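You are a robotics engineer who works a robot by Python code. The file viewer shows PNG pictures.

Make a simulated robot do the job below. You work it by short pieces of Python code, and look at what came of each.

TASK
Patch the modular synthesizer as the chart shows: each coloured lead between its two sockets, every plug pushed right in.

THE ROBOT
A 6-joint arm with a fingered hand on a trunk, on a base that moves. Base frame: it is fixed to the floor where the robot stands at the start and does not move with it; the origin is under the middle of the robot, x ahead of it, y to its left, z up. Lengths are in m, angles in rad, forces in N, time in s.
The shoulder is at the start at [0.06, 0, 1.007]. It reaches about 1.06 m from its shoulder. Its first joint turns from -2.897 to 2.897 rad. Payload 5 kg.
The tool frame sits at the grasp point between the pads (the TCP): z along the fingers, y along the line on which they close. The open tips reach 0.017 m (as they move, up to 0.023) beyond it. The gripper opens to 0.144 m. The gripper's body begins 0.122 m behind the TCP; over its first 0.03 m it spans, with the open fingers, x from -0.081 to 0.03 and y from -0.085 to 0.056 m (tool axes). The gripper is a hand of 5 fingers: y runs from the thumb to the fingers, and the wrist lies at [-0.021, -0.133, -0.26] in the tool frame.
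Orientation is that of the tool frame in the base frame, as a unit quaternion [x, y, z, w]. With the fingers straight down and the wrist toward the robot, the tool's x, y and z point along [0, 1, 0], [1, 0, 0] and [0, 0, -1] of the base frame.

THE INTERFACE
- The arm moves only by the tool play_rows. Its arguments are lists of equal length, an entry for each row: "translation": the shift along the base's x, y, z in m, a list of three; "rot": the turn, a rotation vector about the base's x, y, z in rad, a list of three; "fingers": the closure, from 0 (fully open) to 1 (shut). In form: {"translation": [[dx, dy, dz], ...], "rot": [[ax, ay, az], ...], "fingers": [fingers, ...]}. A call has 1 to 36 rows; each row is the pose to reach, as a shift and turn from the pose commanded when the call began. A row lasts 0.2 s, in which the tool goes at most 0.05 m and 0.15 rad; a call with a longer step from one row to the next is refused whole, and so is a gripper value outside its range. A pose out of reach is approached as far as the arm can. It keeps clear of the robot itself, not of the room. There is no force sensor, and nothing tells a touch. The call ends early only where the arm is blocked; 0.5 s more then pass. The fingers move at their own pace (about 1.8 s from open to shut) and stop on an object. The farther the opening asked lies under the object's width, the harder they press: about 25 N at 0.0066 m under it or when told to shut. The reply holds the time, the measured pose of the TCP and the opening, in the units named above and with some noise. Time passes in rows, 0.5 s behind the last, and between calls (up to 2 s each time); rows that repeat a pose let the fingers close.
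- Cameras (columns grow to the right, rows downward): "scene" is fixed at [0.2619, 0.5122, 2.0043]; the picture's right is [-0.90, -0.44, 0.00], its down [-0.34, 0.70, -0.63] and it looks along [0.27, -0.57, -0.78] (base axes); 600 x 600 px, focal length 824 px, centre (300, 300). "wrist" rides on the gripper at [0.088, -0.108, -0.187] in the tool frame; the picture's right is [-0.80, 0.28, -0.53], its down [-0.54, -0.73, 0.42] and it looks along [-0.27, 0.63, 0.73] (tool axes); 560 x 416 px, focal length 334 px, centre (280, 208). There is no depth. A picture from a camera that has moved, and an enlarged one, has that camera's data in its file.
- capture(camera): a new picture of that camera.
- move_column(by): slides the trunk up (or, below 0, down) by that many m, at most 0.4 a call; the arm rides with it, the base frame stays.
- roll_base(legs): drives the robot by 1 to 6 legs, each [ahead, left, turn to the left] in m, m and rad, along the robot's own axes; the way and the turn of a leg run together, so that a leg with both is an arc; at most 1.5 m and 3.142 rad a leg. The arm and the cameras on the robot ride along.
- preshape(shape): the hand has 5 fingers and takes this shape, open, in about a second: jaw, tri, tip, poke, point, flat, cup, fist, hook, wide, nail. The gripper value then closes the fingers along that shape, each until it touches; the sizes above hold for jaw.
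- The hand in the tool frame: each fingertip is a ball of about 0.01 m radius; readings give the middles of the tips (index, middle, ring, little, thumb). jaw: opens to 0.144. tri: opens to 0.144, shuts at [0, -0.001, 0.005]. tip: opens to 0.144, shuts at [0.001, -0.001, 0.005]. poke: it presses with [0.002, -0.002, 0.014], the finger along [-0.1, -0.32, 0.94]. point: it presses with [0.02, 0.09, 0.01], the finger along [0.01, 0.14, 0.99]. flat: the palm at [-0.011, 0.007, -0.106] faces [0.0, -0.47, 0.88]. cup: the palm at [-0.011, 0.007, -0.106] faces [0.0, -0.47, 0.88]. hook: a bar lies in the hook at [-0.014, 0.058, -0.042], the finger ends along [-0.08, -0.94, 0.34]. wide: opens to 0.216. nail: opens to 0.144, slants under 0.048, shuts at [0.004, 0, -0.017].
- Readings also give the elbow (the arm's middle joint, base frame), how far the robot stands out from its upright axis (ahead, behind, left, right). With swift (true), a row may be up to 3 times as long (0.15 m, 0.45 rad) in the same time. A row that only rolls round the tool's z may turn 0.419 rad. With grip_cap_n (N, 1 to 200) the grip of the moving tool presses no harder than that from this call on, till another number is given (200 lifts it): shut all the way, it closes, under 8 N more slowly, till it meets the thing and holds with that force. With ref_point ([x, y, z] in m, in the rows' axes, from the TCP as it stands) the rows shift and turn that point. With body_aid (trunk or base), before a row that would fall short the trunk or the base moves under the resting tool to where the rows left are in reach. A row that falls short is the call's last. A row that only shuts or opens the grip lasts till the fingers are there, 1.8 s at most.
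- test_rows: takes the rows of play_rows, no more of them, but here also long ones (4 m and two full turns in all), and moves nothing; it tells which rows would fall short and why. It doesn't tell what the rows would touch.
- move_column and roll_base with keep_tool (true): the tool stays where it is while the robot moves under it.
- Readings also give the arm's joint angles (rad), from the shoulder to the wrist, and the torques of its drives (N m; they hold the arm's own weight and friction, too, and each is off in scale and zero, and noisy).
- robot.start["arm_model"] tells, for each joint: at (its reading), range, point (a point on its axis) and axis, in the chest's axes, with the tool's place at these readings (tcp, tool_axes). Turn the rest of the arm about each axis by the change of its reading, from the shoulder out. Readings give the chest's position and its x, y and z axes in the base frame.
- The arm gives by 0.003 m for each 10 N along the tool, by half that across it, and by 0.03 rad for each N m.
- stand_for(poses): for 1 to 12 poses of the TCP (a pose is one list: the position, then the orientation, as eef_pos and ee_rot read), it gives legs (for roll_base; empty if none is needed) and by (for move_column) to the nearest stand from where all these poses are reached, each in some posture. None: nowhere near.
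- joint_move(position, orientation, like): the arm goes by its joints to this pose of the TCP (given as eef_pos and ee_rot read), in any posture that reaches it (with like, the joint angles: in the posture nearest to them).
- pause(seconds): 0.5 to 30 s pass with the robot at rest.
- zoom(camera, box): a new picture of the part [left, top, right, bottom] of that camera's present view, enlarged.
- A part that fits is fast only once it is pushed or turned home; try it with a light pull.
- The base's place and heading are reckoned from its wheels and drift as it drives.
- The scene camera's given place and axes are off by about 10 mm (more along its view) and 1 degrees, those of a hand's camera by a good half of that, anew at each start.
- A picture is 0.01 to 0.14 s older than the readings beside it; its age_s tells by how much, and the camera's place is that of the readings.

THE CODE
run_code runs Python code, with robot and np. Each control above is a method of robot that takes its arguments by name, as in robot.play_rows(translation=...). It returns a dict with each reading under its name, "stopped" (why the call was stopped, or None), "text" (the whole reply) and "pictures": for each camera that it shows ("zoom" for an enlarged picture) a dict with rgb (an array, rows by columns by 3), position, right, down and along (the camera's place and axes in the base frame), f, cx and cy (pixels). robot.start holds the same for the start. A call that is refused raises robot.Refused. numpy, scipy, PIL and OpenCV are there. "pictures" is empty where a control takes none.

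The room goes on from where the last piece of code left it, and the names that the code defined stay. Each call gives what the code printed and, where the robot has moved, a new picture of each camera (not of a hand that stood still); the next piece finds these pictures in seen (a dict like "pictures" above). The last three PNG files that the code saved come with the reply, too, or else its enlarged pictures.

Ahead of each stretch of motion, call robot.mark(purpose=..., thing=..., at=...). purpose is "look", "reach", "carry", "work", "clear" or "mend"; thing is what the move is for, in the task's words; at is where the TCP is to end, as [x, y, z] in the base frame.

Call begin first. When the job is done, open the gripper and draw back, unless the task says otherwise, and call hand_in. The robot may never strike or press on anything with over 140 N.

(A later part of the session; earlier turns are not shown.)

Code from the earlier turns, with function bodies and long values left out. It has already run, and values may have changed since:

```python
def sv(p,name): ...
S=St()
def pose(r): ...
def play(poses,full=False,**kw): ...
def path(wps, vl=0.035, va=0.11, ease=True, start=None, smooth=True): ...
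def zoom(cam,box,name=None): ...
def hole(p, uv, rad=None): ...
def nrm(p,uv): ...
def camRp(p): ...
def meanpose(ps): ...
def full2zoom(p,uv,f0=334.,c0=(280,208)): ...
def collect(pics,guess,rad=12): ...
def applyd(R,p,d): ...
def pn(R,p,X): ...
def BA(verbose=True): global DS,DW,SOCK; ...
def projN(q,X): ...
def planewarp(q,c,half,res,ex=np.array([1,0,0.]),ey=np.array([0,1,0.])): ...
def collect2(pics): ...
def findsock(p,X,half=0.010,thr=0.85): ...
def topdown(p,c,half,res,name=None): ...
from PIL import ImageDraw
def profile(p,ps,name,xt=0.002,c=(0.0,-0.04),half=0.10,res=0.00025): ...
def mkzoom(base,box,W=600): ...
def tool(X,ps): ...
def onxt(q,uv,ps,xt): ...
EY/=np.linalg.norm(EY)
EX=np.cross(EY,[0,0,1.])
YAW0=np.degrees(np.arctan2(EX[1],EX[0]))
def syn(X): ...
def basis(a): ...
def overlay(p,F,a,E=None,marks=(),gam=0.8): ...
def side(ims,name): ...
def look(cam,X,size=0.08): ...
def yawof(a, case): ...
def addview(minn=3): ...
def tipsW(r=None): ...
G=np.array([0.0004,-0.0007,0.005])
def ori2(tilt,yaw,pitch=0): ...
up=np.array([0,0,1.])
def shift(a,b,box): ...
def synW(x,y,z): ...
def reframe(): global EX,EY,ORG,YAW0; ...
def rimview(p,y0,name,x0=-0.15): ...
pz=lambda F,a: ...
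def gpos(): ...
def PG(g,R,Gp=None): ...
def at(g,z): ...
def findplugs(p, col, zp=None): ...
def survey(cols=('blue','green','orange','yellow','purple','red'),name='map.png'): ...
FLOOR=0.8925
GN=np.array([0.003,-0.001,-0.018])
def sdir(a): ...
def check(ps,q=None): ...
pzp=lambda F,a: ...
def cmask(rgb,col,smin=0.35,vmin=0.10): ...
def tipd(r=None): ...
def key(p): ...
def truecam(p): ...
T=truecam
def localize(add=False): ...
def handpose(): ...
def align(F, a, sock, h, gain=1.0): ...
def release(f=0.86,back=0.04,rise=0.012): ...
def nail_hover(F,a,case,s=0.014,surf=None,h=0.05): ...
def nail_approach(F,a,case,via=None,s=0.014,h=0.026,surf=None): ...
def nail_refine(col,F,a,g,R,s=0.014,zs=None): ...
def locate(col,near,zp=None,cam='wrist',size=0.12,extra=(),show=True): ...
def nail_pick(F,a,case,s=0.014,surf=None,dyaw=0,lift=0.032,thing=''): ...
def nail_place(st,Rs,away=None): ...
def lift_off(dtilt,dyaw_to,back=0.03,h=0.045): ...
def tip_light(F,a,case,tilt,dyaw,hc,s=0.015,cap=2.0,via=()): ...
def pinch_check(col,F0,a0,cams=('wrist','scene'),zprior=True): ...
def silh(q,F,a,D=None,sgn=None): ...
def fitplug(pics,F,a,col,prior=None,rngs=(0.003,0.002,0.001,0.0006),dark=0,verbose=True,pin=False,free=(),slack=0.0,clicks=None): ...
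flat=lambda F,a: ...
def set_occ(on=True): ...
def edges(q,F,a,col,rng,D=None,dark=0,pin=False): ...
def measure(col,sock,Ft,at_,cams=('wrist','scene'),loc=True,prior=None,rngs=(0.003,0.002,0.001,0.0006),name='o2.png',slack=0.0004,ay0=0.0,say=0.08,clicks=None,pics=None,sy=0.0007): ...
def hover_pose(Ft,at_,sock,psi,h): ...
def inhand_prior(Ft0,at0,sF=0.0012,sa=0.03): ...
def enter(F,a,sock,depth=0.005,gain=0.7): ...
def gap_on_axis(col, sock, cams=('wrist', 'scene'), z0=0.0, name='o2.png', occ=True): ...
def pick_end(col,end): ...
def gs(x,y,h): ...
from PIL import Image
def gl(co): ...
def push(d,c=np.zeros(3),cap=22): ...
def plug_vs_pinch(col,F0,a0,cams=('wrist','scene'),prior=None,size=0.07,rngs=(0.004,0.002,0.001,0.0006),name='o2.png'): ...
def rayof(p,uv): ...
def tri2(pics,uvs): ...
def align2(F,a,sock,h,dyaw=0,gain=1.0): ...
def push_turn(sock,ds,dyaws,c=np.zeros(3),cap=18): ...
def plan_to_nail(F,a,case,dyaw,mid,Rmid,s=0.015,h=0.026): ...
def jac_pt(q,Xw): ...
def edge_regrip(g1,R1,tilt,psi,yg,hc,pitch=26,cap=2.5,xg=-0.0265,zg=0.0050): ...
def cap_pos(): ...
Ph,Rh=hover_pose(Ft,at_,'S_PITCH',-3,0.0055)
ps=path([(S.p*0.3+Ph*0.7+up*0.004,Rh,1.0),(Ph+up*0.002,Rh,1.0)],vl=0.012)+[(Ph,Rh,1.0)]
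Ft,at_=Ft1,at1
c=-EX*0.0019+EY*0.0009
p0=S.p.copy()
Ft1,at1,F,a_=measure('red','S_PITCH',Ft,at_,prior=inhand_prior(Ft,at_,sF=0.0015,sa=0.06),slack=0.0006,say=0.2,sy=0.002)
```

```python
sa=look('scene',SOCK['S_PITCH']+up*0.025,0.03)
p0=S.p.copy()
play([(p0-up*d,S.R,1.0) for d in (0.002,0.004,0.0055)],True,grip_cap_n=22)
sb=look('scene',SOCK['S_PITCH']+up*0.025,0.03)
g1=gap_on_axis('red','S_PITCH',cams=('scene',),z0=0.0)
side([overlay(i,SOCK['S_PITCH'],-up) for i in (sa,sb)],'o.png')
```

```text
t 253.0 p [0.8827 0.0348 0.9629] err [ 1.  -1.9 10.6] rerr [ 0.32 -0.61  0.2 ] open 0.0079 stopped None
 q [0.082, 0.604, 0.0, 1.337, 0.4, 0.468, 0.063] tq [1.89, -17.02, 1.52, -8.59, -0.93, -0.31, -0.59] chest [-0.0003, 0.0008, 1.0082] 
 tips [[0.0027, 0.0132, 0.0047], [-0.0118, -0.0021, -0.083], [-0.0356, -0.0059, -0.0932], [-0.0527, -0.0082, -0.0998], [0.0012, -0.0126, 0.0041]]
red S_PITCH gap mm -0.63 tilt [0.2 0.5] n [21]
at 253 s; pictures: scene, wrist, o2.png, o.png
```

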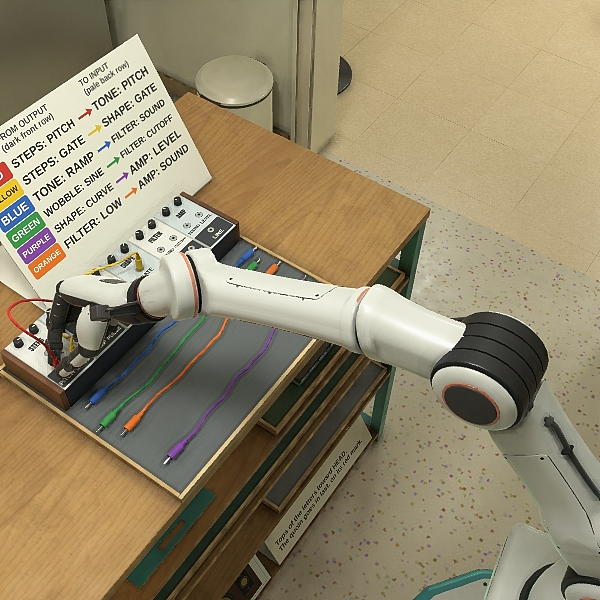

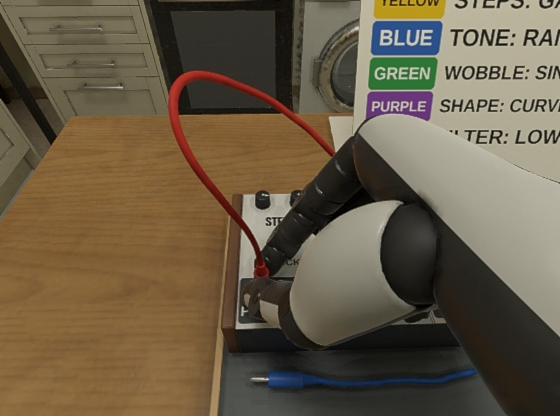

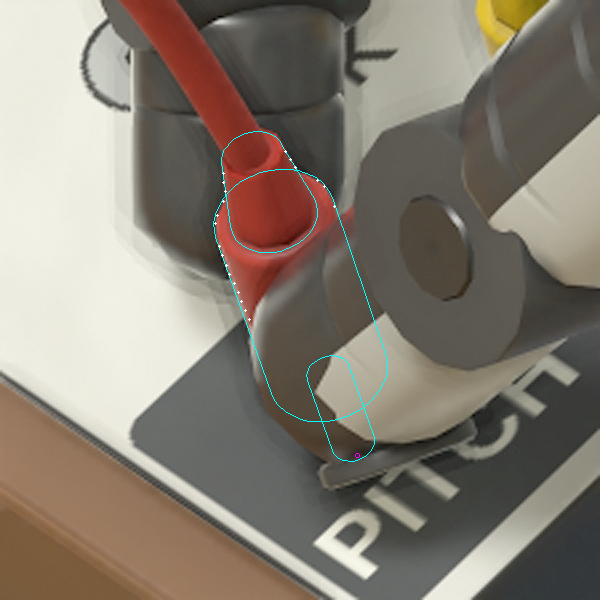

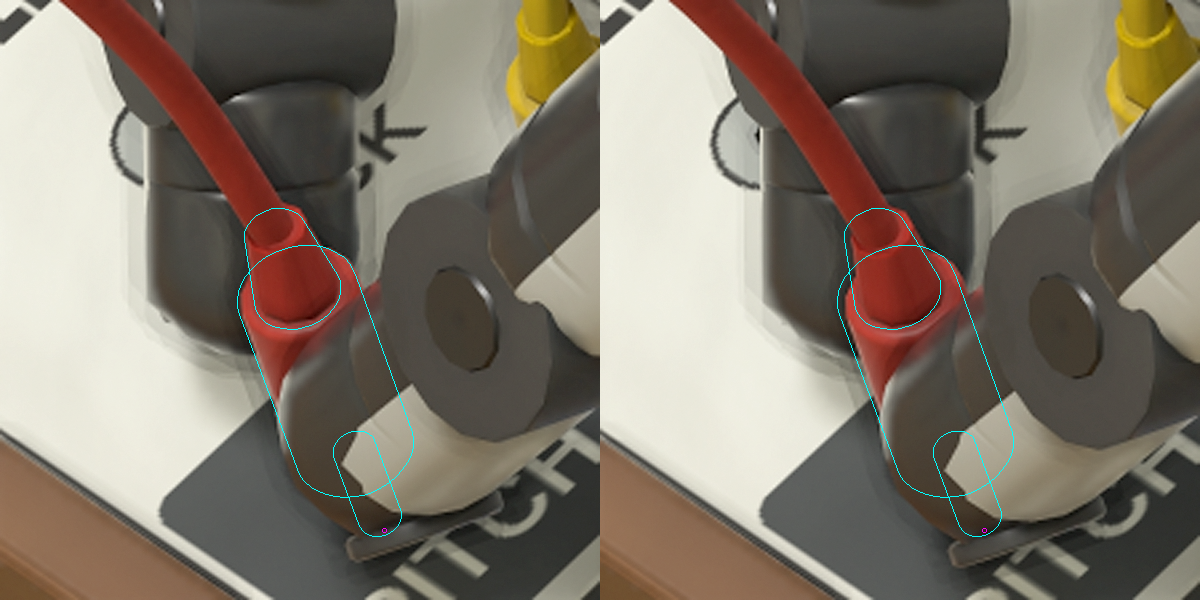

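```python
p0=S.p.copy()
play([(p0+up*d,S.R,1.0) for d in (0.004,0.008,0.0115,0.0135)],True,grip_cap_n=15)
g1=gap_on_axis('red','S_PITCH',cams=('scene',),z0=0.0)
```

```text
t 254.1 p [0.8835 0.0356 0.9645] err [ 1.8 -1.1 -1.3] rerr [ 0.11 -0.06  0.25] open 0.0072 stopped None
 q [0.08, 0.602, 0.0, 1.328, 0.365, 0.487, 0.087] tq [0.06, -29.88, 1.34, -17.96, 0.22, -1.28, 0.09] chest [0.0027, 0.0009, 1.0076] 
 tips [[0.0011, 0.0129, 0.005], [-0.0118, -0.0021, -0.083], [-0.0356, -0.0059, -0.0932], [-0.0527, -0.0082, -0.0998], [0.0, -0.0131, 0.0042]]
red S_PITCH gap mm -0.82 tilt [0.2 0.5] n [18]
at 254 s; pictures: scene, wrist, o2.png
```

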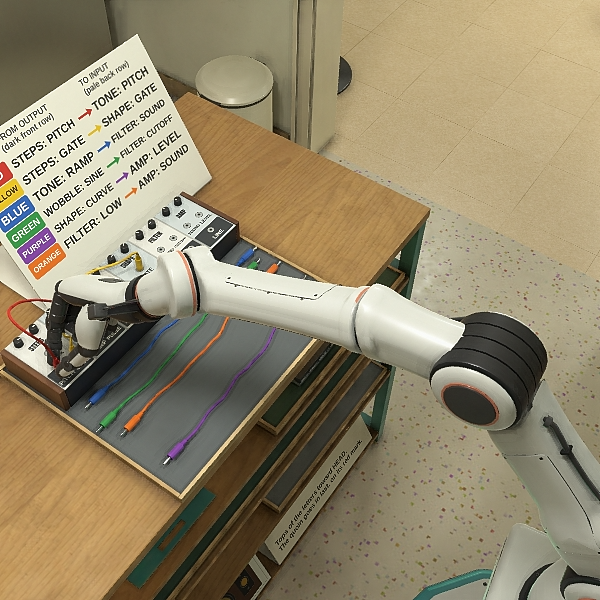

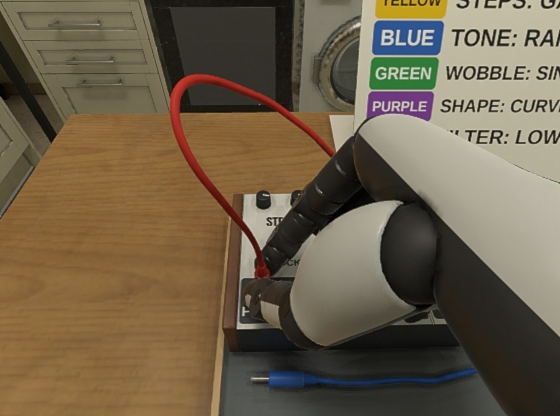

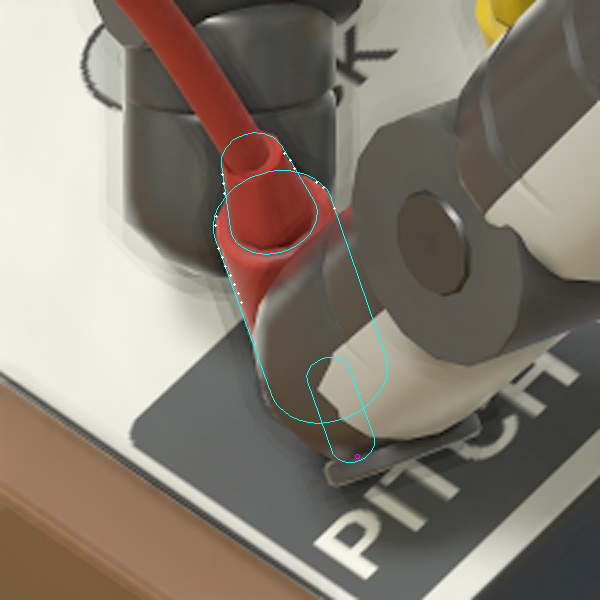

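```python
p0=S.p.copy()
ps=[(p0+up*0.002,S.R,1.0),(p0+up*0.002,S.R,1.0),(p0+up*0.0005,S.R,1.0),(p0+up*0.0005,S.R,0.87)]
Rt=ori2(-30,YAW0-15)
wp=[(PG(synW(0.0,-0.008,0.040),S.R),S.R,0.87),(PG(synW(-0.008,-0.022,0.060),Rt),Rt,0.87),(PG(synW(-0.045,-0.06,0.066),Rt),Rt,0.86),(PG(synW(-0.03,-0.115,0.055),Rt),Rt,0.86)]
robot.mark(purpose='clear',thing='red plug in STEPS: PITCH',at=wp[-1][0].tolist())
ps+=path(wp,vl=0.018,start=ps[-1]);check(ps);play(ps,True)
gap_on_axis('red','S_PITCH',cams=('scene',),occ=False,name='o.png')
sv(zoom('scene',[0,210,200,410]),'a.png')
```

```text
rows 15 ikerr 0.0 max step [0.03 0.05 0.   0.07 0.07 0.09 0.05] min|q6| 0.49 end [ 0.26  0.52  0.    1.33  0.39  0.7  -0.21]
t 258.1 p [ 0.8393 -0.0719  1.0012] err [ 2.7  0.6 -0.1] rerr [0.17 0.14 0.  ] open 0.0208 stopped None
 q [0.257, 0.522, 0.0, 1.335, 0.387, 0.696, -0.206] tq [1.08, -30.29, 1.53, -18.81, 0.64, -1.63, 0.14] chest [0.0026, 0.0006, 1.0078] 
 tips [[0.0016, 0.02, 0.0061], [-0.0122, -0.0051, -0.0654], [-0.0345, -0.01, -0.0791], [-0.0509, -0.0108, -0.088], [-0.0006, -0.0214, 0.0041]]
red S_PITCH gap mm -0.86 tilt [ 1.1 -0.1] n [54]
at 258 s; pictures: scene, wrist, o.png, a.png
```

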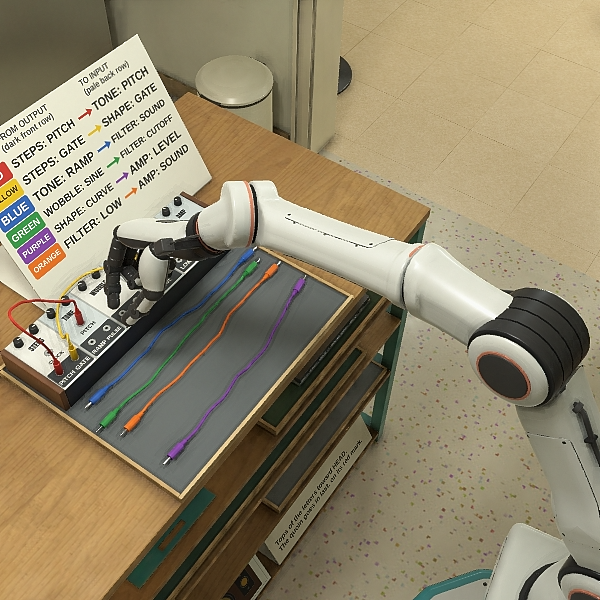

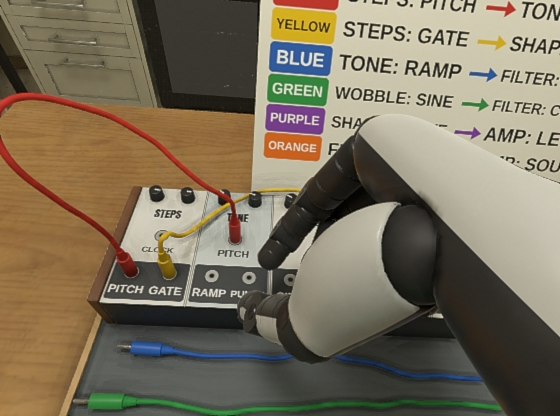

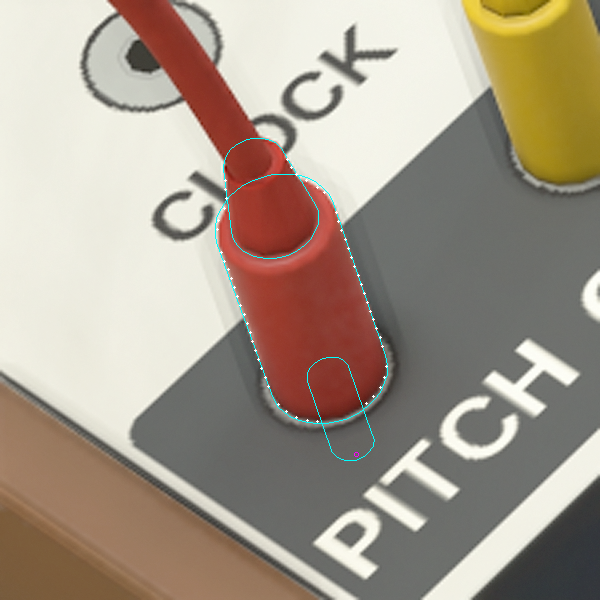

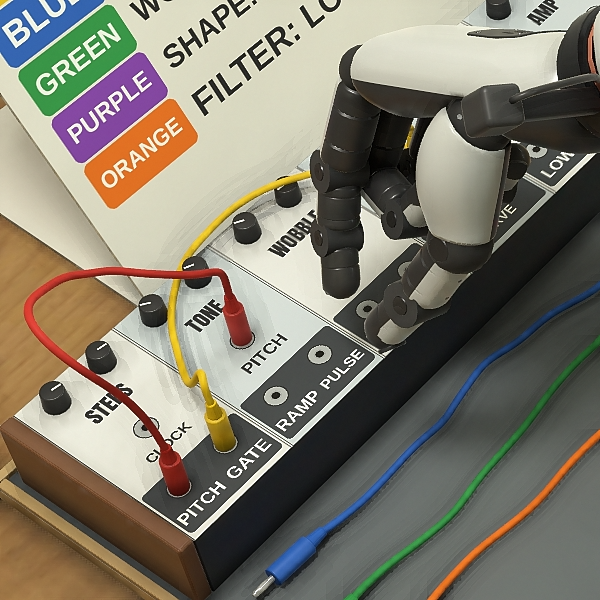

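```python
X=SOCK['T_PITCH'];gq=X+up*0.0185
robot.mark(purpose='reach',thing='red plug in TONE: PITCH',at=PG(gq,Rt).tolist())
wp=[(PG(synW(0.022,-0.120,0.040),Rt),Rt,0.86),(PG(synW(0.037,-0.103,0.026),Rt),Rt,0.86),(PG(gq-EX*0.001+EY*0.0008,Rt),Rt,0.87)]
ps=path(wp,vl=0.013);check(ps);play(ps,True)
localize()
Pn,Rn=handpose();print('pinch - axis',((syn(Pn+Rn@G)-syn(X))*1000).round(1))
w=look('wrist',gq,0.07);sc=look('scene',gq,0.07)
side([overlay(i,X,-up,None,[Pn+Rn@G],gam=0.8) for i in (w,sc)],'o.png')
```

```text
rows 10 ikerr 0.0 max step [0.01 0.04 0.   0.06 0.02 0.02 0.02] min|q6| 0.7 end [ 0.2   0.77  0.    1.03  0.29  0.73 -0.09]
t 260.5 p [ 0.9088 -0.0539  0.9651] err [-0.3 -0.4  0.4] rerr [ 0.05 -0.17 -0.35] open 0.0206 stopped None
 q [0.201, 0.757, 0.0, 1.049, 0.291, 0.716, -0.084] tq [1.13, -34.09, 1.55, -19.13, 0.54, -1.82, 0.07] chest [0.0028, 0.0007, 1.0078] 
 tips [[0.0016, 0.02, 0.0061], [-0.0122, -0.0051, -0.0654], [-0.0345, -0.01, -0.0791], [-0.0509, -0.0108, -0.088], [-0.0006, -0.0214, 0.0041]]
sockets seen ['CLOCK', 'RAMP', 'SQUARE']
dv mrad/mm [-0.6  1.3 -0.4  1.3  0.7  0.7] rms 0.11
pinch - axis [-1.4 -1.4 17.9]
at 260 s; pictures: scene, wrist, o.png
```

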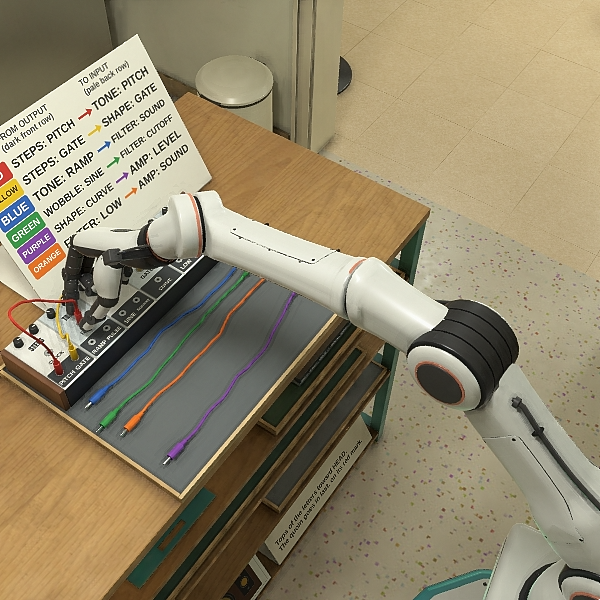

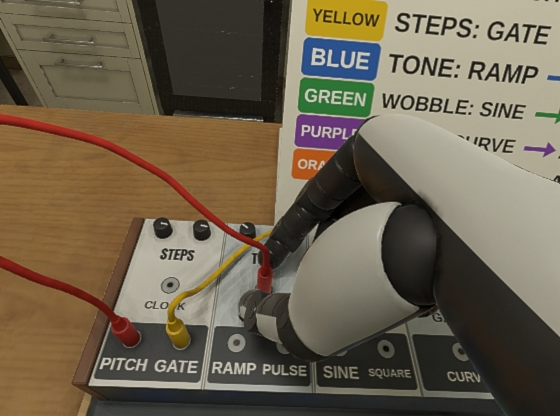

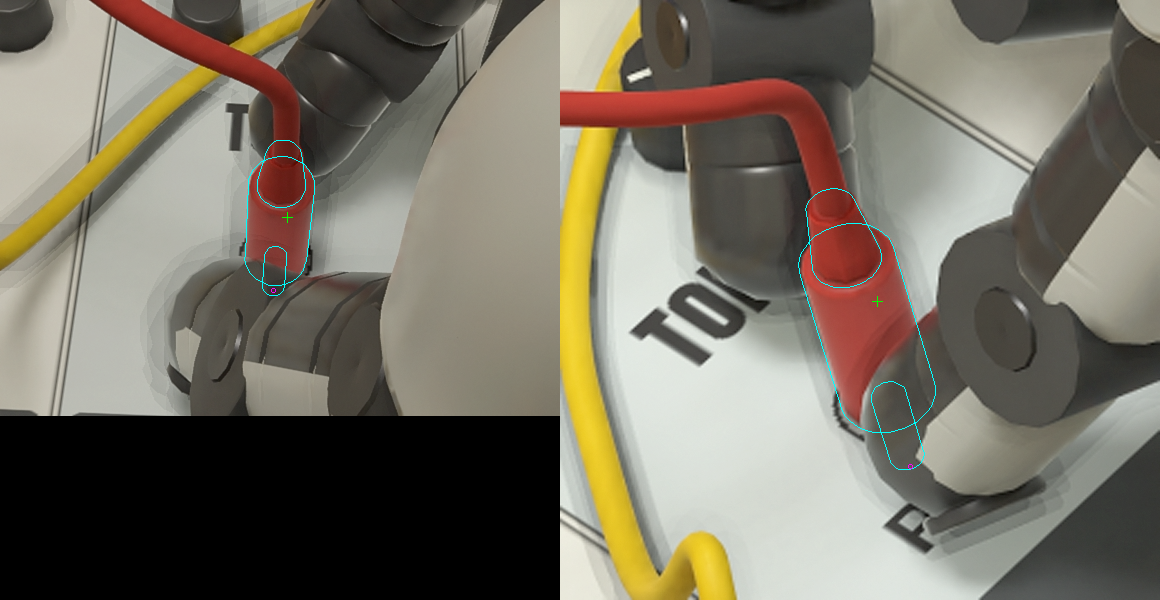

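```python
p0=S.p+EX*0.0010+EY*0.0017
robot.mark(purpose='work',thing='press the red plug home in TONE: PITCH',at=(p0-up*0.001).tolist())
play([(p0,S.R,0.92),(p0,S.R,0.94),(p0,S.R,1.0)],True,grip_cap_n=20)
play([(p0-up*d,S.R,1.0) for d in (0.003,0.006,0.0085,0.010)],True)
g1=gap_on_axis('red','T_PITCH',z0=0.0)
```

```text
t 262.3 p [ 0.9112 -0.0523  0.9654] err [ 0.8 -0.4  0.7] rerr [ 0.05 -0.17 -0.35] open 0.0142 stopped None
 q [0.199, 0.759, 0.0, 1.047, 0.29, 0.714, -0.08] tq [0.53, -36.06, 1.49, -19.96, 0.63, -1.8, 0.16] chest [0.003, 0.0007, 1.0077] 
 tips [[0.0021, 0.0125, 0.004], [-0.0126, -0.0043, -0.0828], [-0.0358, -0.0083, -0.0915], [-0.0523, -0.0085, -0.0999], [0.0002, -0.0126, 0.002]]
t 263.5 p [ 0.9111 -0.0521  0.9622] err [ 0.7 -0.2  7.5] rerr [-0.05 -0.53 -0.19] open 0.0146 stopped None
 q [0.199, 0.763, 0.0, 1.052, 0.305, 0.7, -0.089] tq [1.21, -25.42, 1.5, -13.73, -0.22, -1.07, -0.3] chest [0.0015, -0.0002, 1.0081] 
 tips [[0.0021, 0.0125, 0.004], [-0.0122, -0.0026, -0.0827], [-0.0348, -0.0075, -0.0924], [-0.0512, -0.0074, -0.0998], [0.0006, -0.0137, 0.0018]]
sockets seen ['CLOCK', 'RAMP', 'SQUARE']
dv mrad/mm [-0.8 -0.3 -1.5  0.   0.8  0.3] rms 0.15
red T_PITCH gap mm -0.88 tilt [-0.3 -0.3] n [22, 20]
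at 264 s; pictures: scene, wrist, o2.png
```

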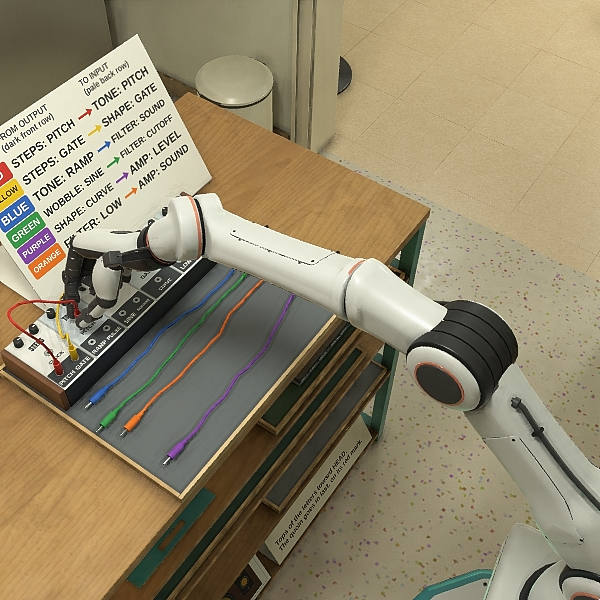

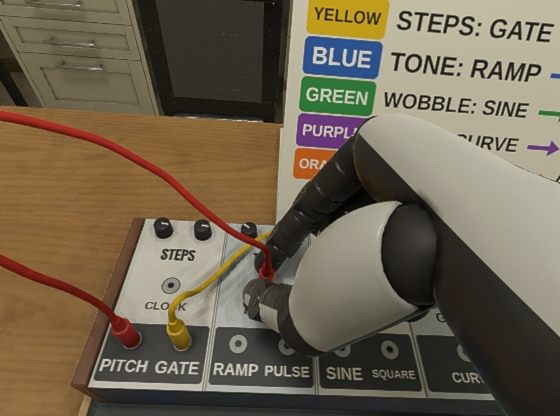

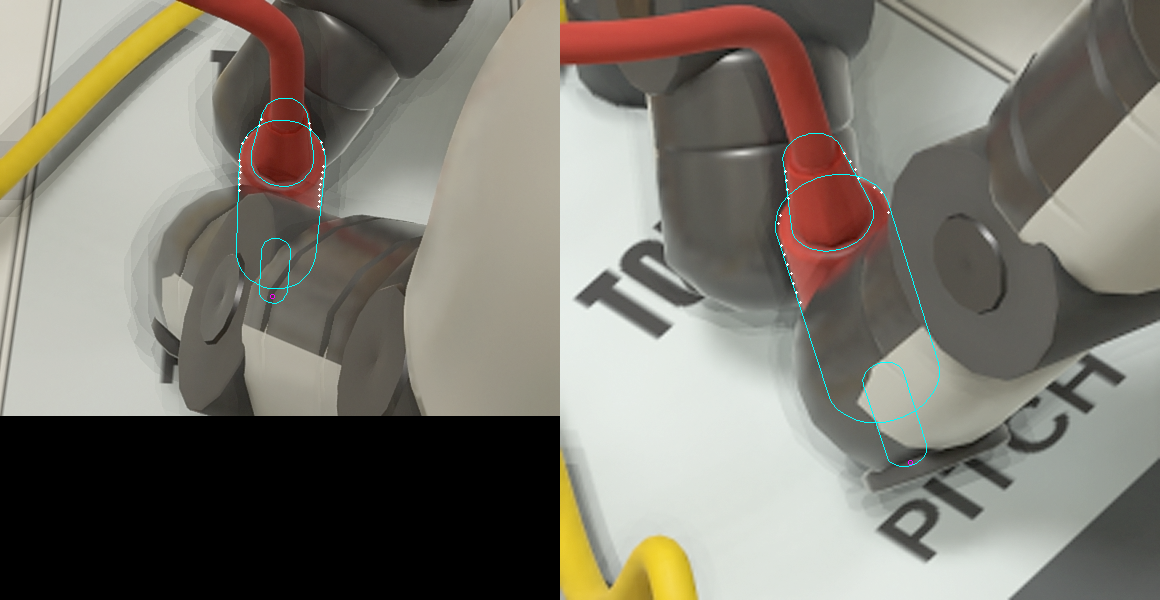

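```python
p0=S.p.copy()
play([(p0+up*d,S.R,1.0) for d in (0.004,0.008,0.011,0.012)],True,grip_cap_n=15)
g1=gap_on_axis('red','T_PITCH',z0=0.0,name='o.png')
ps=[(S.p-up*0.002,S.R,1.0),(S.p-up*0.002,S.R,0.86)]
wp=[(PG(synW(0.037,-0.105,0.030),Rt),Rt,0.86),(PG(synW(0.015,-0.112,0.046),Rt),Rt,0.86),(PG(synW(-0.030,-0.095,0.052),Rt),Rt,0.86)]
robot.mark(purpose='clear',thing='red plug in TONE: PITCH',at=wp[-1][0].tolist())
ps+=path(wp,vl=0.016,start=ps[-1]);check(ps);play(ps,True)
def feet(lst,cams=('wrist','scene')):
    for cam_ in cams:
        ims=[]
        for col,sk in lst:
            try: gap_on_axis(col,sk,cams=(cam_,),occ=False,name='tmp.png')
            except Exception as ex: print(col,sk,ex)
            I=overlay(look(cam_,SOCK[sk]+up*0.002,0.020),None,None,None,[SOCK[sk]],gam=0.7)
            ims.append((I.crop((72,0,488,416)) if cam_=='wrist' else I).resize((350,350)))
        side(ims,'feet_%s.png'%cam_)
feet([('red','S_PITCH'),('yellow','S_GATE'),('red','T_PITCH'),('yellow','H_GATE')])
Image.open('feet_wrist.png').save('a.png');Image.open('feet_scene.png').save('b.png')
```

```text
t 264.5 p [ 0.9114 -0.0519  0.9644] err [ 1.   0.  -2.3] rerr [-0.12  0.03 -0.29] open 0.0132 stopped None
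 q [0.199, 0.757, 0.0, 1.047, 0.286, 0.717, -0.079] tq [0.73, -38.35, 1.45, -21.21, 0.9, -1.79, 0.29] chest [0.003, 0.0003, 1.0078] 
 tips [[0.0025, 0.0135, 0.0052], [-0.0122, -0.0026, -0.0827], [-0.0359, -0.0057, -0.0928], [-0.0533, -0.0065, -0.0995], [-0.0008, -0.0131, 0.0034]]
sockets seen ['CLOCK', 'RAMP', 'SQUARE']
dv mrad/mm [-1.2 -0.4 -1.1 -0.2  1.2  0.1] rms 0.19
red T_PITCH gap mm -1.2 tilt [ 0.9 -0.1] n [19, 18]
rows 11 ikerr 0.0 max step [0.02 0.05 0.   0.07 0.02 0.03 0.02] min|q6| 0.67 end [ 0.22  0.52  0.    1.35  0.37  0.67 -0.16]
t 267.6 p [ 0.8392 -0.0536  0.9978] err [-0.3 -0.9 -0.5] rerr [-0.03 -0.05 -0.39] open 0.018 stopped None
 q [0.223, 0.51, 0.0, 1.361, 0.375, 0.66, -0.159] tq [1.21, -28.46, 1.67, -19.05, 0.49, -1.63, 0.02] chest [0.0021, -0.0001, 1.0079] 
 tips [[0.0002, 0.0202, 0.0059], [-0.0121, -0.0047, -0.0668], [-0.0358, -0.0098, -0.0779], [-0.0511, -0.0119, -0.0866], [-0.0001, -0.0216, 0.0043]]
sockets seen ['CLOCK', 'RAMP', 'PULSE']
dv mrad/mm [ 0.1  0.6 -0.6  0.4 -0.1  0.1] rms 0.1
red S_PITCH gap mm -0.76 tilt [1.  0.2] n [54]
sockets seen ['CLOCK', 'RAMP', 'PULSE']
dv mrad/mm [ 0.1  0.6 -0.5  0.4 -0.1  0.1] rms 0.1
yellow S_GATE gap mm -0.44 tilt [ 0.3 -0. ] n [52]
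sockets seen ['CLOCK', 'RAMP', 'PULSE']
dv mrad/mm [ 0.1  0.6 -0.5  0.4 -0.1  0.1] rms 0.1
red T_PITCH gap mm -0.61 tilt [ 0.7 -0. ] n [54]
sockets seen ['CLOCK', 'RAMP', 'PULSE']
dv mrad/mm [ 0.1  0.6 -0.5  0.4 -0.1  0.1] rms 0.09
yellow H_GATE gap mm 0.0 tilt [0. 0.] n [0]
red S_PITCH gap mm -0.89 tilt [ 1.1 -0.1] n [54]
yellow S_GATE gap mm -0.68 tilt [ 0.3 -0.8] n [54]
red T_PITCH gap mm -0.65 tilt [ 0.7 -0.2] n [54]
yellow H_GATE gap mm 0.0 tilt [0. 0.] n [0]
at 268 s; pictures: scene, wrist, feet_scene.png, a.png, b.png
```

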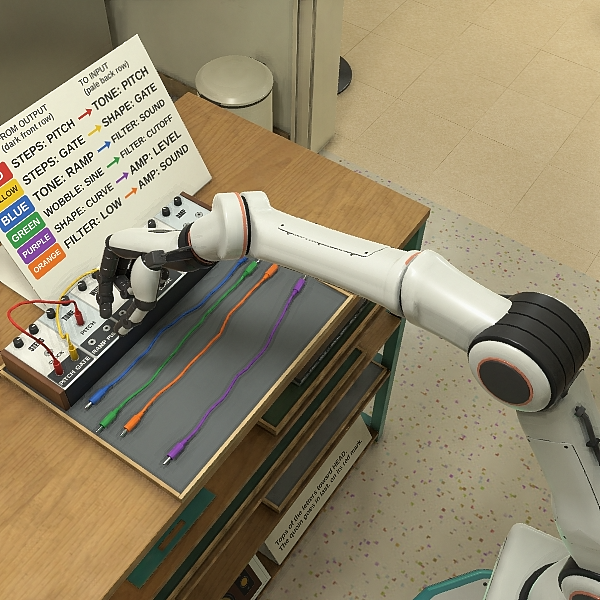

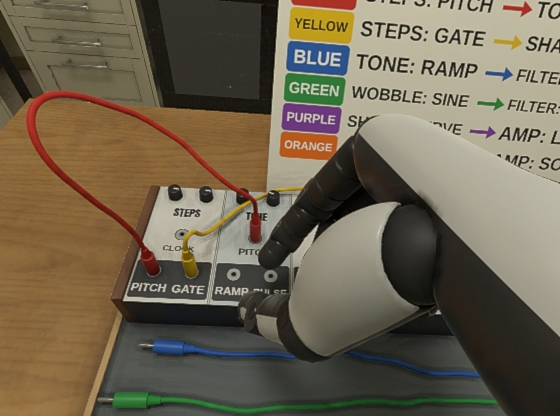

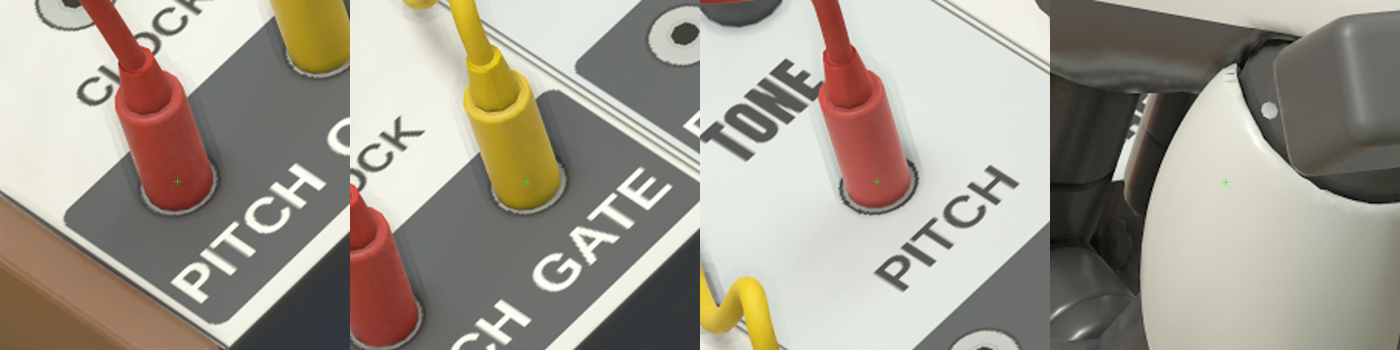

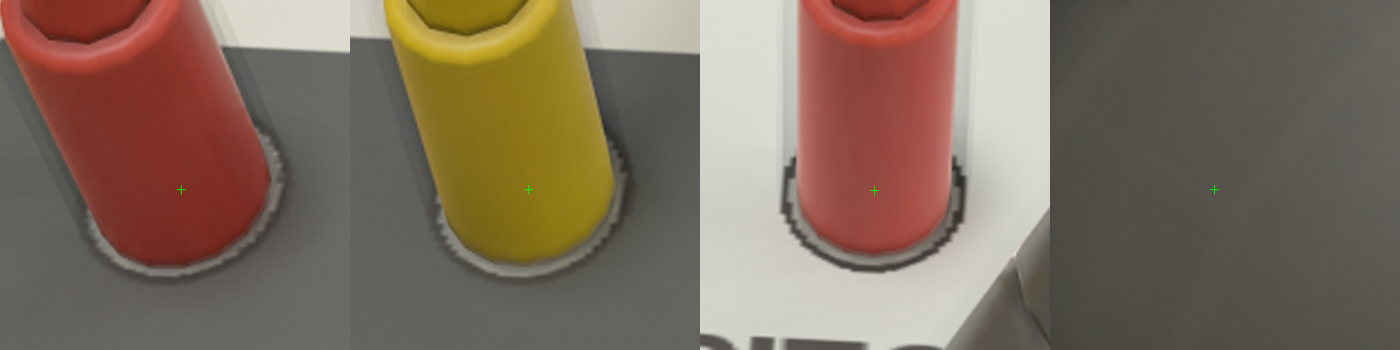

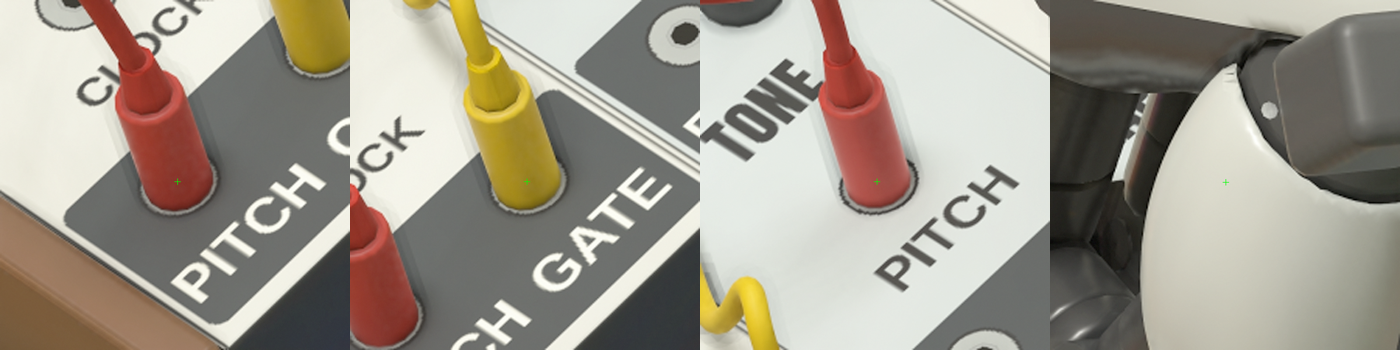

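```python
R0=ori2(0,YAW0,0)
robot.mark(purpose='reach',thing='orange and purple plugs, to make room for the blue one',at=PG(gs(-0.125,-0.383,0.0165),R0,GN).tolist())
Rm=ori2(-12,YAW0-6)
play(path([(PG(synW(-0.10,-0.16,0.068),ori2(-24,YAW0-12)),ori2(-24,YAW0-12),0.7),(PG(synW(-0.135,-0.30,0.055),Rm),Rm,0.3)],vl=0.035))
r=robot.preshape(shape='nail');S.f=0.0;S.last=r
ps=path([(PG(gs(-0.128,-0.378,0.055),R0,GN),R0,0.85),(PG(gs(-0.125,-0.383,0.030),R0,GN),R0,0.88)],vl=0.016)
ps=[(p_,R_,min(0.88,max(f_,(i+1)*0.125))) for i,(p_,R_,f_) in enumerate(ps)]
check(ps);play(ps,True)
for col,xy in (('orange',(-0.119,-0.383)),('green',(-0.087,-0.366)),('blue',(-0.064,-0.386))):
    try: locate(col,gs(*xy,0),size=0.06,show=False)
    except Exception as ex: print(col,ex)
print([(syn(t_)*1000).round(1) for t_ in tipsW()])
sv(look('scene',gs(-0.11,-0.385,0.02),0.2),'a.png')
```

```text
t 269.9 p [ 0.707  -0.2387  1.0011] err [ 0.4  0.2 -0.8] rerr [ 0.27 -0.    0.07] open 0.0889 stopped None
rows 11 ikerr 0.0 max step [0.01 0.02 0.   0.02 0.02 0.03 0.03] min|q6| 0.7 end [ 0.57  0.53  0.    1.45  0.27  0.7  -0.9 ]
t 274.1 p [ 0.7044 -0.3248  0.9068] err [-0.3 -0.8  2.3] rerr [ 0.16 -0.01 -0.08] open 0.017 stopped None
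 q [0.571, 0.527, 0.0, 1.452, 0.272, 0.707, -0.908] tq [1.02, -28.44, 1.5, -18.31, 0.57, -1.28, 0.16] chest [0.0013, -0.0007, 1.0083] 
 tips [[0.004, 0.019, -0.0159], [-0.0118, -0.0057, -0.0671], [-0.0346, -0.0105, -0.0781], [-0.0521, -0.0114, -0.0887], [0.0021, -0.0194, -0.0184]]
orange centre [-120.7 -382.4  -44.6] dir [-89.5   0.1] n 44
green centre [ -88.  -365.8  -44.7] dir [-89.2   0.2] n 56
blue centre [ -64.7 -370.1  -44.4] dir [-93.7   0.1] n 28
[array([-105.1, -382.9,  -19.4]), array([-143.5, -384.7,  -16.9])]
at 274 s; pictures: scene, wrist, a.png
```

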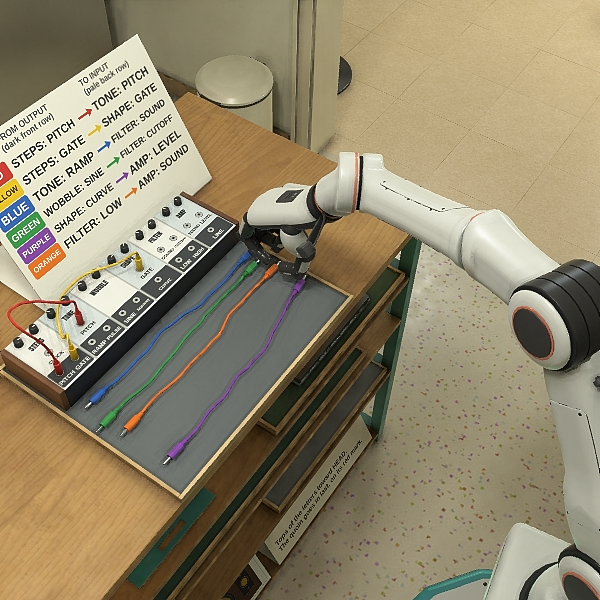

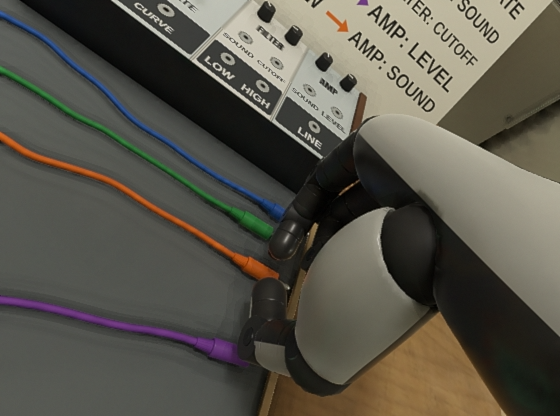

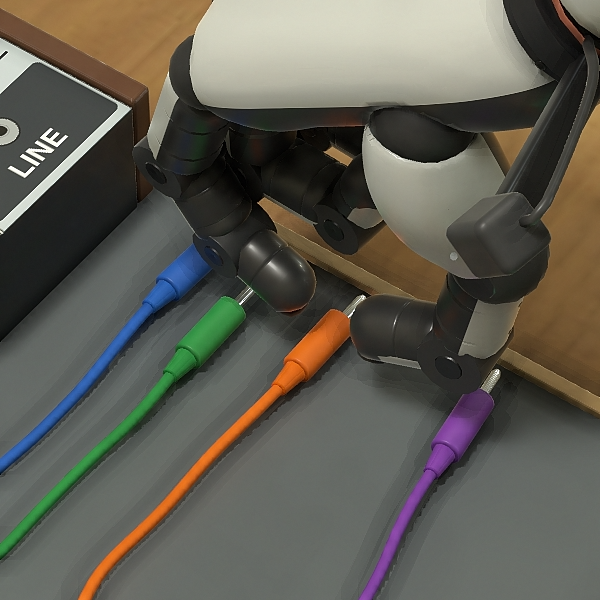

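```python
z=look('scene',gs(-0.11,-0.385,0.02),0.2)
Pn,Rn=pose(S.last)
def on_tool_plane(p,uv,xt):
    o,d=rayof(p,uv);ol=Rn.T@(o-Pn);dl=Rn.T@d;return ol+dl*(xt-ol[0])/dl[0]
for nm_,uv,xt in (('thumb hub',(453,368),0.013),('index DIP',(212,252),0.014),('index PIP',(157,173),0.017),('thumb tip',(380,325),0.002),('index tip',(288,283),0.004)):
    print(nm_,(on_tool_plane(z,uv,xt)*1000).round(1))
```

```text
thumb hub [ 13.  -55.2 -29.1]
index DIP [ 14.   41.1 -22.9]
index PIP [ 17.   60.5 -51.4]
thumb tip [  2.  -18.6 -15.2]
index tip [  4.   17.4 -14. ]
at 274 s; pictures: 1176_zoom.png
```

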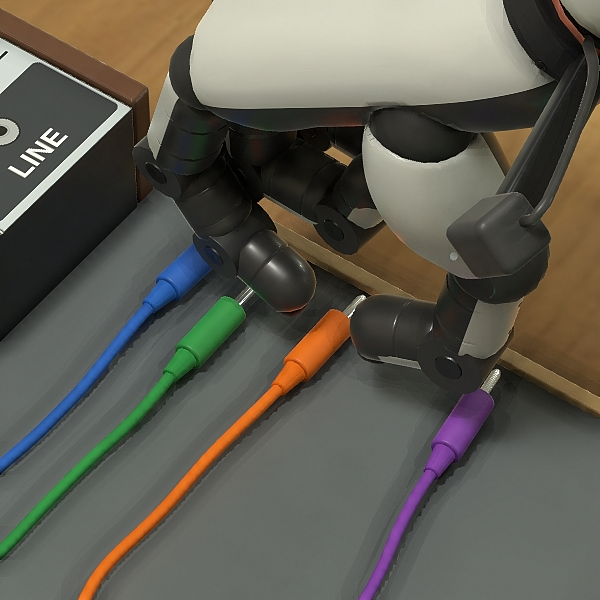

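```python
robot.mark(purpose='mend',thing='hand shape for spreading the plugs',at=PG(gs(-0.133,-0.383,0.032),R0).tolist())
play(path([(PG(gs(-0.135,-0.383,0.034),R0),R0,0.6)],vl=0.015))
r=robot.preshape(shape='tip');S.f=0.0;S.last=r
robot.mark(purpose='work',thing='spread the orange and purple plugs',at=PG(gs(-0.2,-0.375,0.016),R0).tolist())
ps=[(PG(gs(-0.126,-0.383,0.032),R0),R0,0.85)]
ps+=path([(PG(gs(-0.1255,-0.383,0.0155),R0),R0,0.85)],vl=0.008,start=ps[-1])
play(ps,True)
print([(syn(t_)*1000).round(1) for t_ in tipsW()])
R1=ori2(0,YAW0+8,0)
ps=path([(PG(gs(-0.200,-0.375,0.0152),R1),R1,0.86)],vl=0.012);play(ps,True)
print([(syn(t_)*1000).round(1) for t_ in tipsW()])
for col,xy in (('orange',(-0.19,-0.375)),('purple',(-0.232,-0.38))):
    try: locate(col,gs(*xy,0),size=0.07,show=False)
    except Exception as ex: print(col,ex)
sv(look('scene',gs(-0.17,-0.36,0.01),0.24),'a.png')
```

```text
t 275.4 p [ 0.6959 -0.3203  0.9302] err [ 1.  -0.4 -1.3] rerr [ 0.15 -0.17 -0.08] open 0.0544 stopped None
t 278.5 p [ 0.7073 -0.3219  0.9174] err [ 3.  -0.6  4.4] rerr [ 0.16 -0.01 -0.08] open 0.053 stopped None
 q [0.565, 0.517, 0.0, 1.442, 0.246, 0.726, -0.887] tq [0.77, -23.71, 1.5, -14.73, 0.37, -0.99, 0.15] chest [0.0008, -0.0005, 1.0084] 
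 tips [[-0.0003, 0.026, 0.0064], [-0.0118, -0.0057, -0.0671], [-0.035, -0.0099, -0.0787], [-0.0521, -0.0114, -0.0887], [-0.0001, -0.052, 0.0036]]
[array([ -95.7, -383.8,  -31.1]), array([-173.7, -383.5,  -28.3])]
t 281.1 p [ 0.6329 -0.3027  0.9154] err [ 1.1 -0.2  2.7] rerr [ 0.08 -0.41 -0.13] open 0.022 stopped None
 q [0.637, 0.354, 0.0, 1.688, 0.442, 0.75, -1.25] tq [1.26, -21.9, 1.41, -15.09, 0.28, -0.21, 0.14] chest [0.001, -0.0006, 1.0083] 
 tips [[0.0019, 0.0091, 0.0045], [-0.0125, -0.0054, -0.0765], [-0.0337, -0.0073, -0.0871], [-0.0508, -0.0092, -0.0946], [0.001, -0.0257, 0.0028]]
[array([-189.3, -372.2,  -31.2]), array([-223.7, -377.9,  -29.7])]
orange centre [-195.  -361.2  -44.4] dir [-95.9  -0. ] n 15
purple centre [-208.6 -368.9  -44.4] dir [100.  -0.] n 18
at 281 s; pictures: scene, wrist, a.png
```

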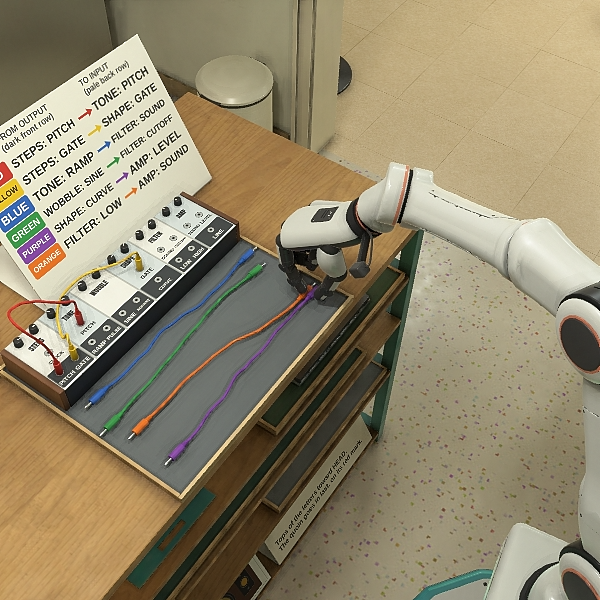

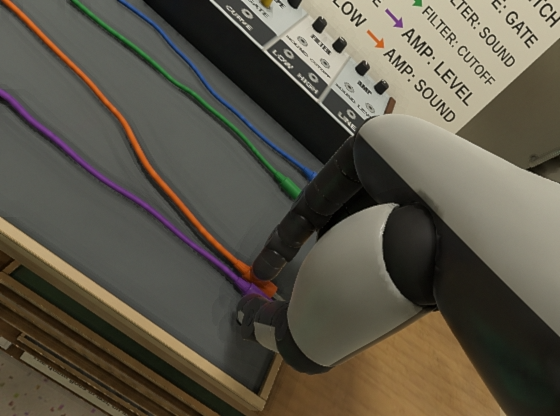

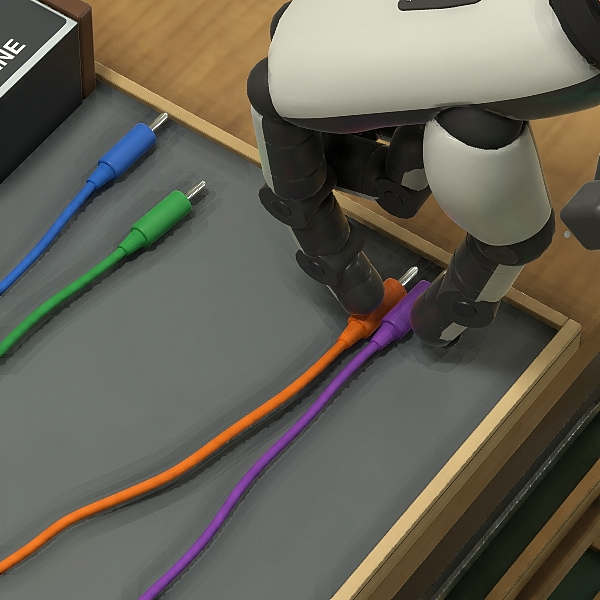

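```python
def traymap(cx,cy,half,res_=0.0003,cam='scene',name='map.png',z=None,marks=()):
    C=at(synW(cx,cy,0),(FLOOR+0.004) if z is None else z)
    p_=look(cam,C,half*3.0)
    im,ok=planewarp(T(p_),C,half,res_,ex=-EX,ey=-EY)
    I=Image.fromarray((255*(im/255.)**0.8).astype(np.uint8));d=ImageDraw.Draw(I);n_=im.shape[0]//2
    def uv(x,y): return (n_-(y-cy)/res_,n_-(x-cx)/res_)
    stp=0.02
    for x in np.arange(np.ceil((cx-half)/stp)*stp,cx+half,stp):
        v=uv(x,cy)[1];d.line([0,v,8,v],fill=(255,255,255));d.text((10,v-5),'%d'%round(x*1000),fill=(255,255,255))
        for y in np.arange(np.ceil((cy-half)/stp)*stp,cy+half,stp):
            u,v=uv(x,y);d.ellipse([u-1,v-1,u+1,v+1],fill=(255,255,255))
    for y in np.arange(np.ceil((cy-half)/stp)*stp,cy+half,stp):
        u=uv(cx,y)[0];d.text((u-10,2),'%d'%round(y*1000),fill=(255,255,255))
    for X_ in marks:
        s_=syn(X_);u,v=uv(s_[0],s_[1]);r_=0.01/res_;d.ellipse([u-r_,v-r_,u+r_,v+r_],outline=(0,255,255))
    I.save(name)
traymap(-0.14,-0.32,0.135,marks=tipsW())
```

```text
at 281 s; pictures: map.png
```

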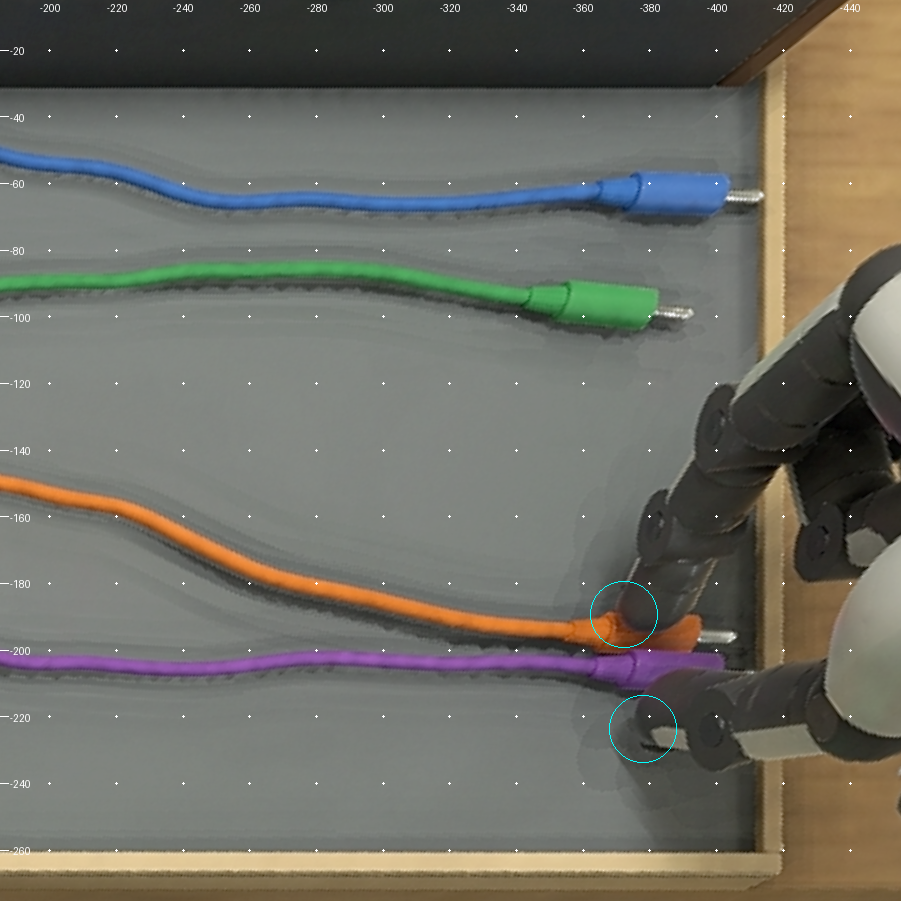

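```python
Ra=ori2(0,YAW0-50,6)
robot.mark(purpose='reach',thing='blue and green plugs, to draw them off the wall',at=PG(gs(-0.0645,-0.378,0.0142),Ra).tolist())
Rm=ori2(0,YAW0-8,1)
ps=path([(PG(gs(-0.196,-0.375,0.031),S.R),S.R,0.84),(PG(gs(-0.15,-0.375,0.040),ori2(0,YAW0-18,3)),ori2(0,YAW0-18,3),0.85),(PG(gs(-0.072,-0.378,0.032),Ra),Ra,0.855)],vl=0.016,va=0.11)
check(ps);play(ps,True)
print([(syn(t_)*1000).round(1) for t_ in tipsW()])
traymap(-0.14,-0.32,0.135,marks=tipsW())
```

```text
rows 13 ikerr 0.0 max step [0.03 0.05 0.   0.07 0.21 0.09 0.28] min|q6| 0.51 end [ 0.32  0.59  0.    1.33 -0.94  0.85  0.9 ]
t 284.2 p [ 0.7576 -0.3255  0.9287] err [ 0.6 -1.5 -0.8] rerr [ 0.24 -0.26 -0.02] open 0.0192 stopped None
 q [0.325, 0.586, 0.0, 1.34, -0.93, 0.845, 0.899] tq [0.86, -29.7, 1.4, -18.21, -1.22, -1.47, 0.17] chest [0.0014, -0.0004, 1.0083] 
 tips [[0.0007, 0.0214, 0.0068], [-0.0125, -0.005, -0.0672], [-0.0346, -0.0101, -0.0796], [-0.0516, -0.0113, -0.0875], [-0.0001, -0.0215, 0.0044]]
[array([ -56.7, -396.2,  -18. ]), array([ -84.9, -363.8,  -20. ])]
at 284 s; pictures: scene, wrist, map.png
```

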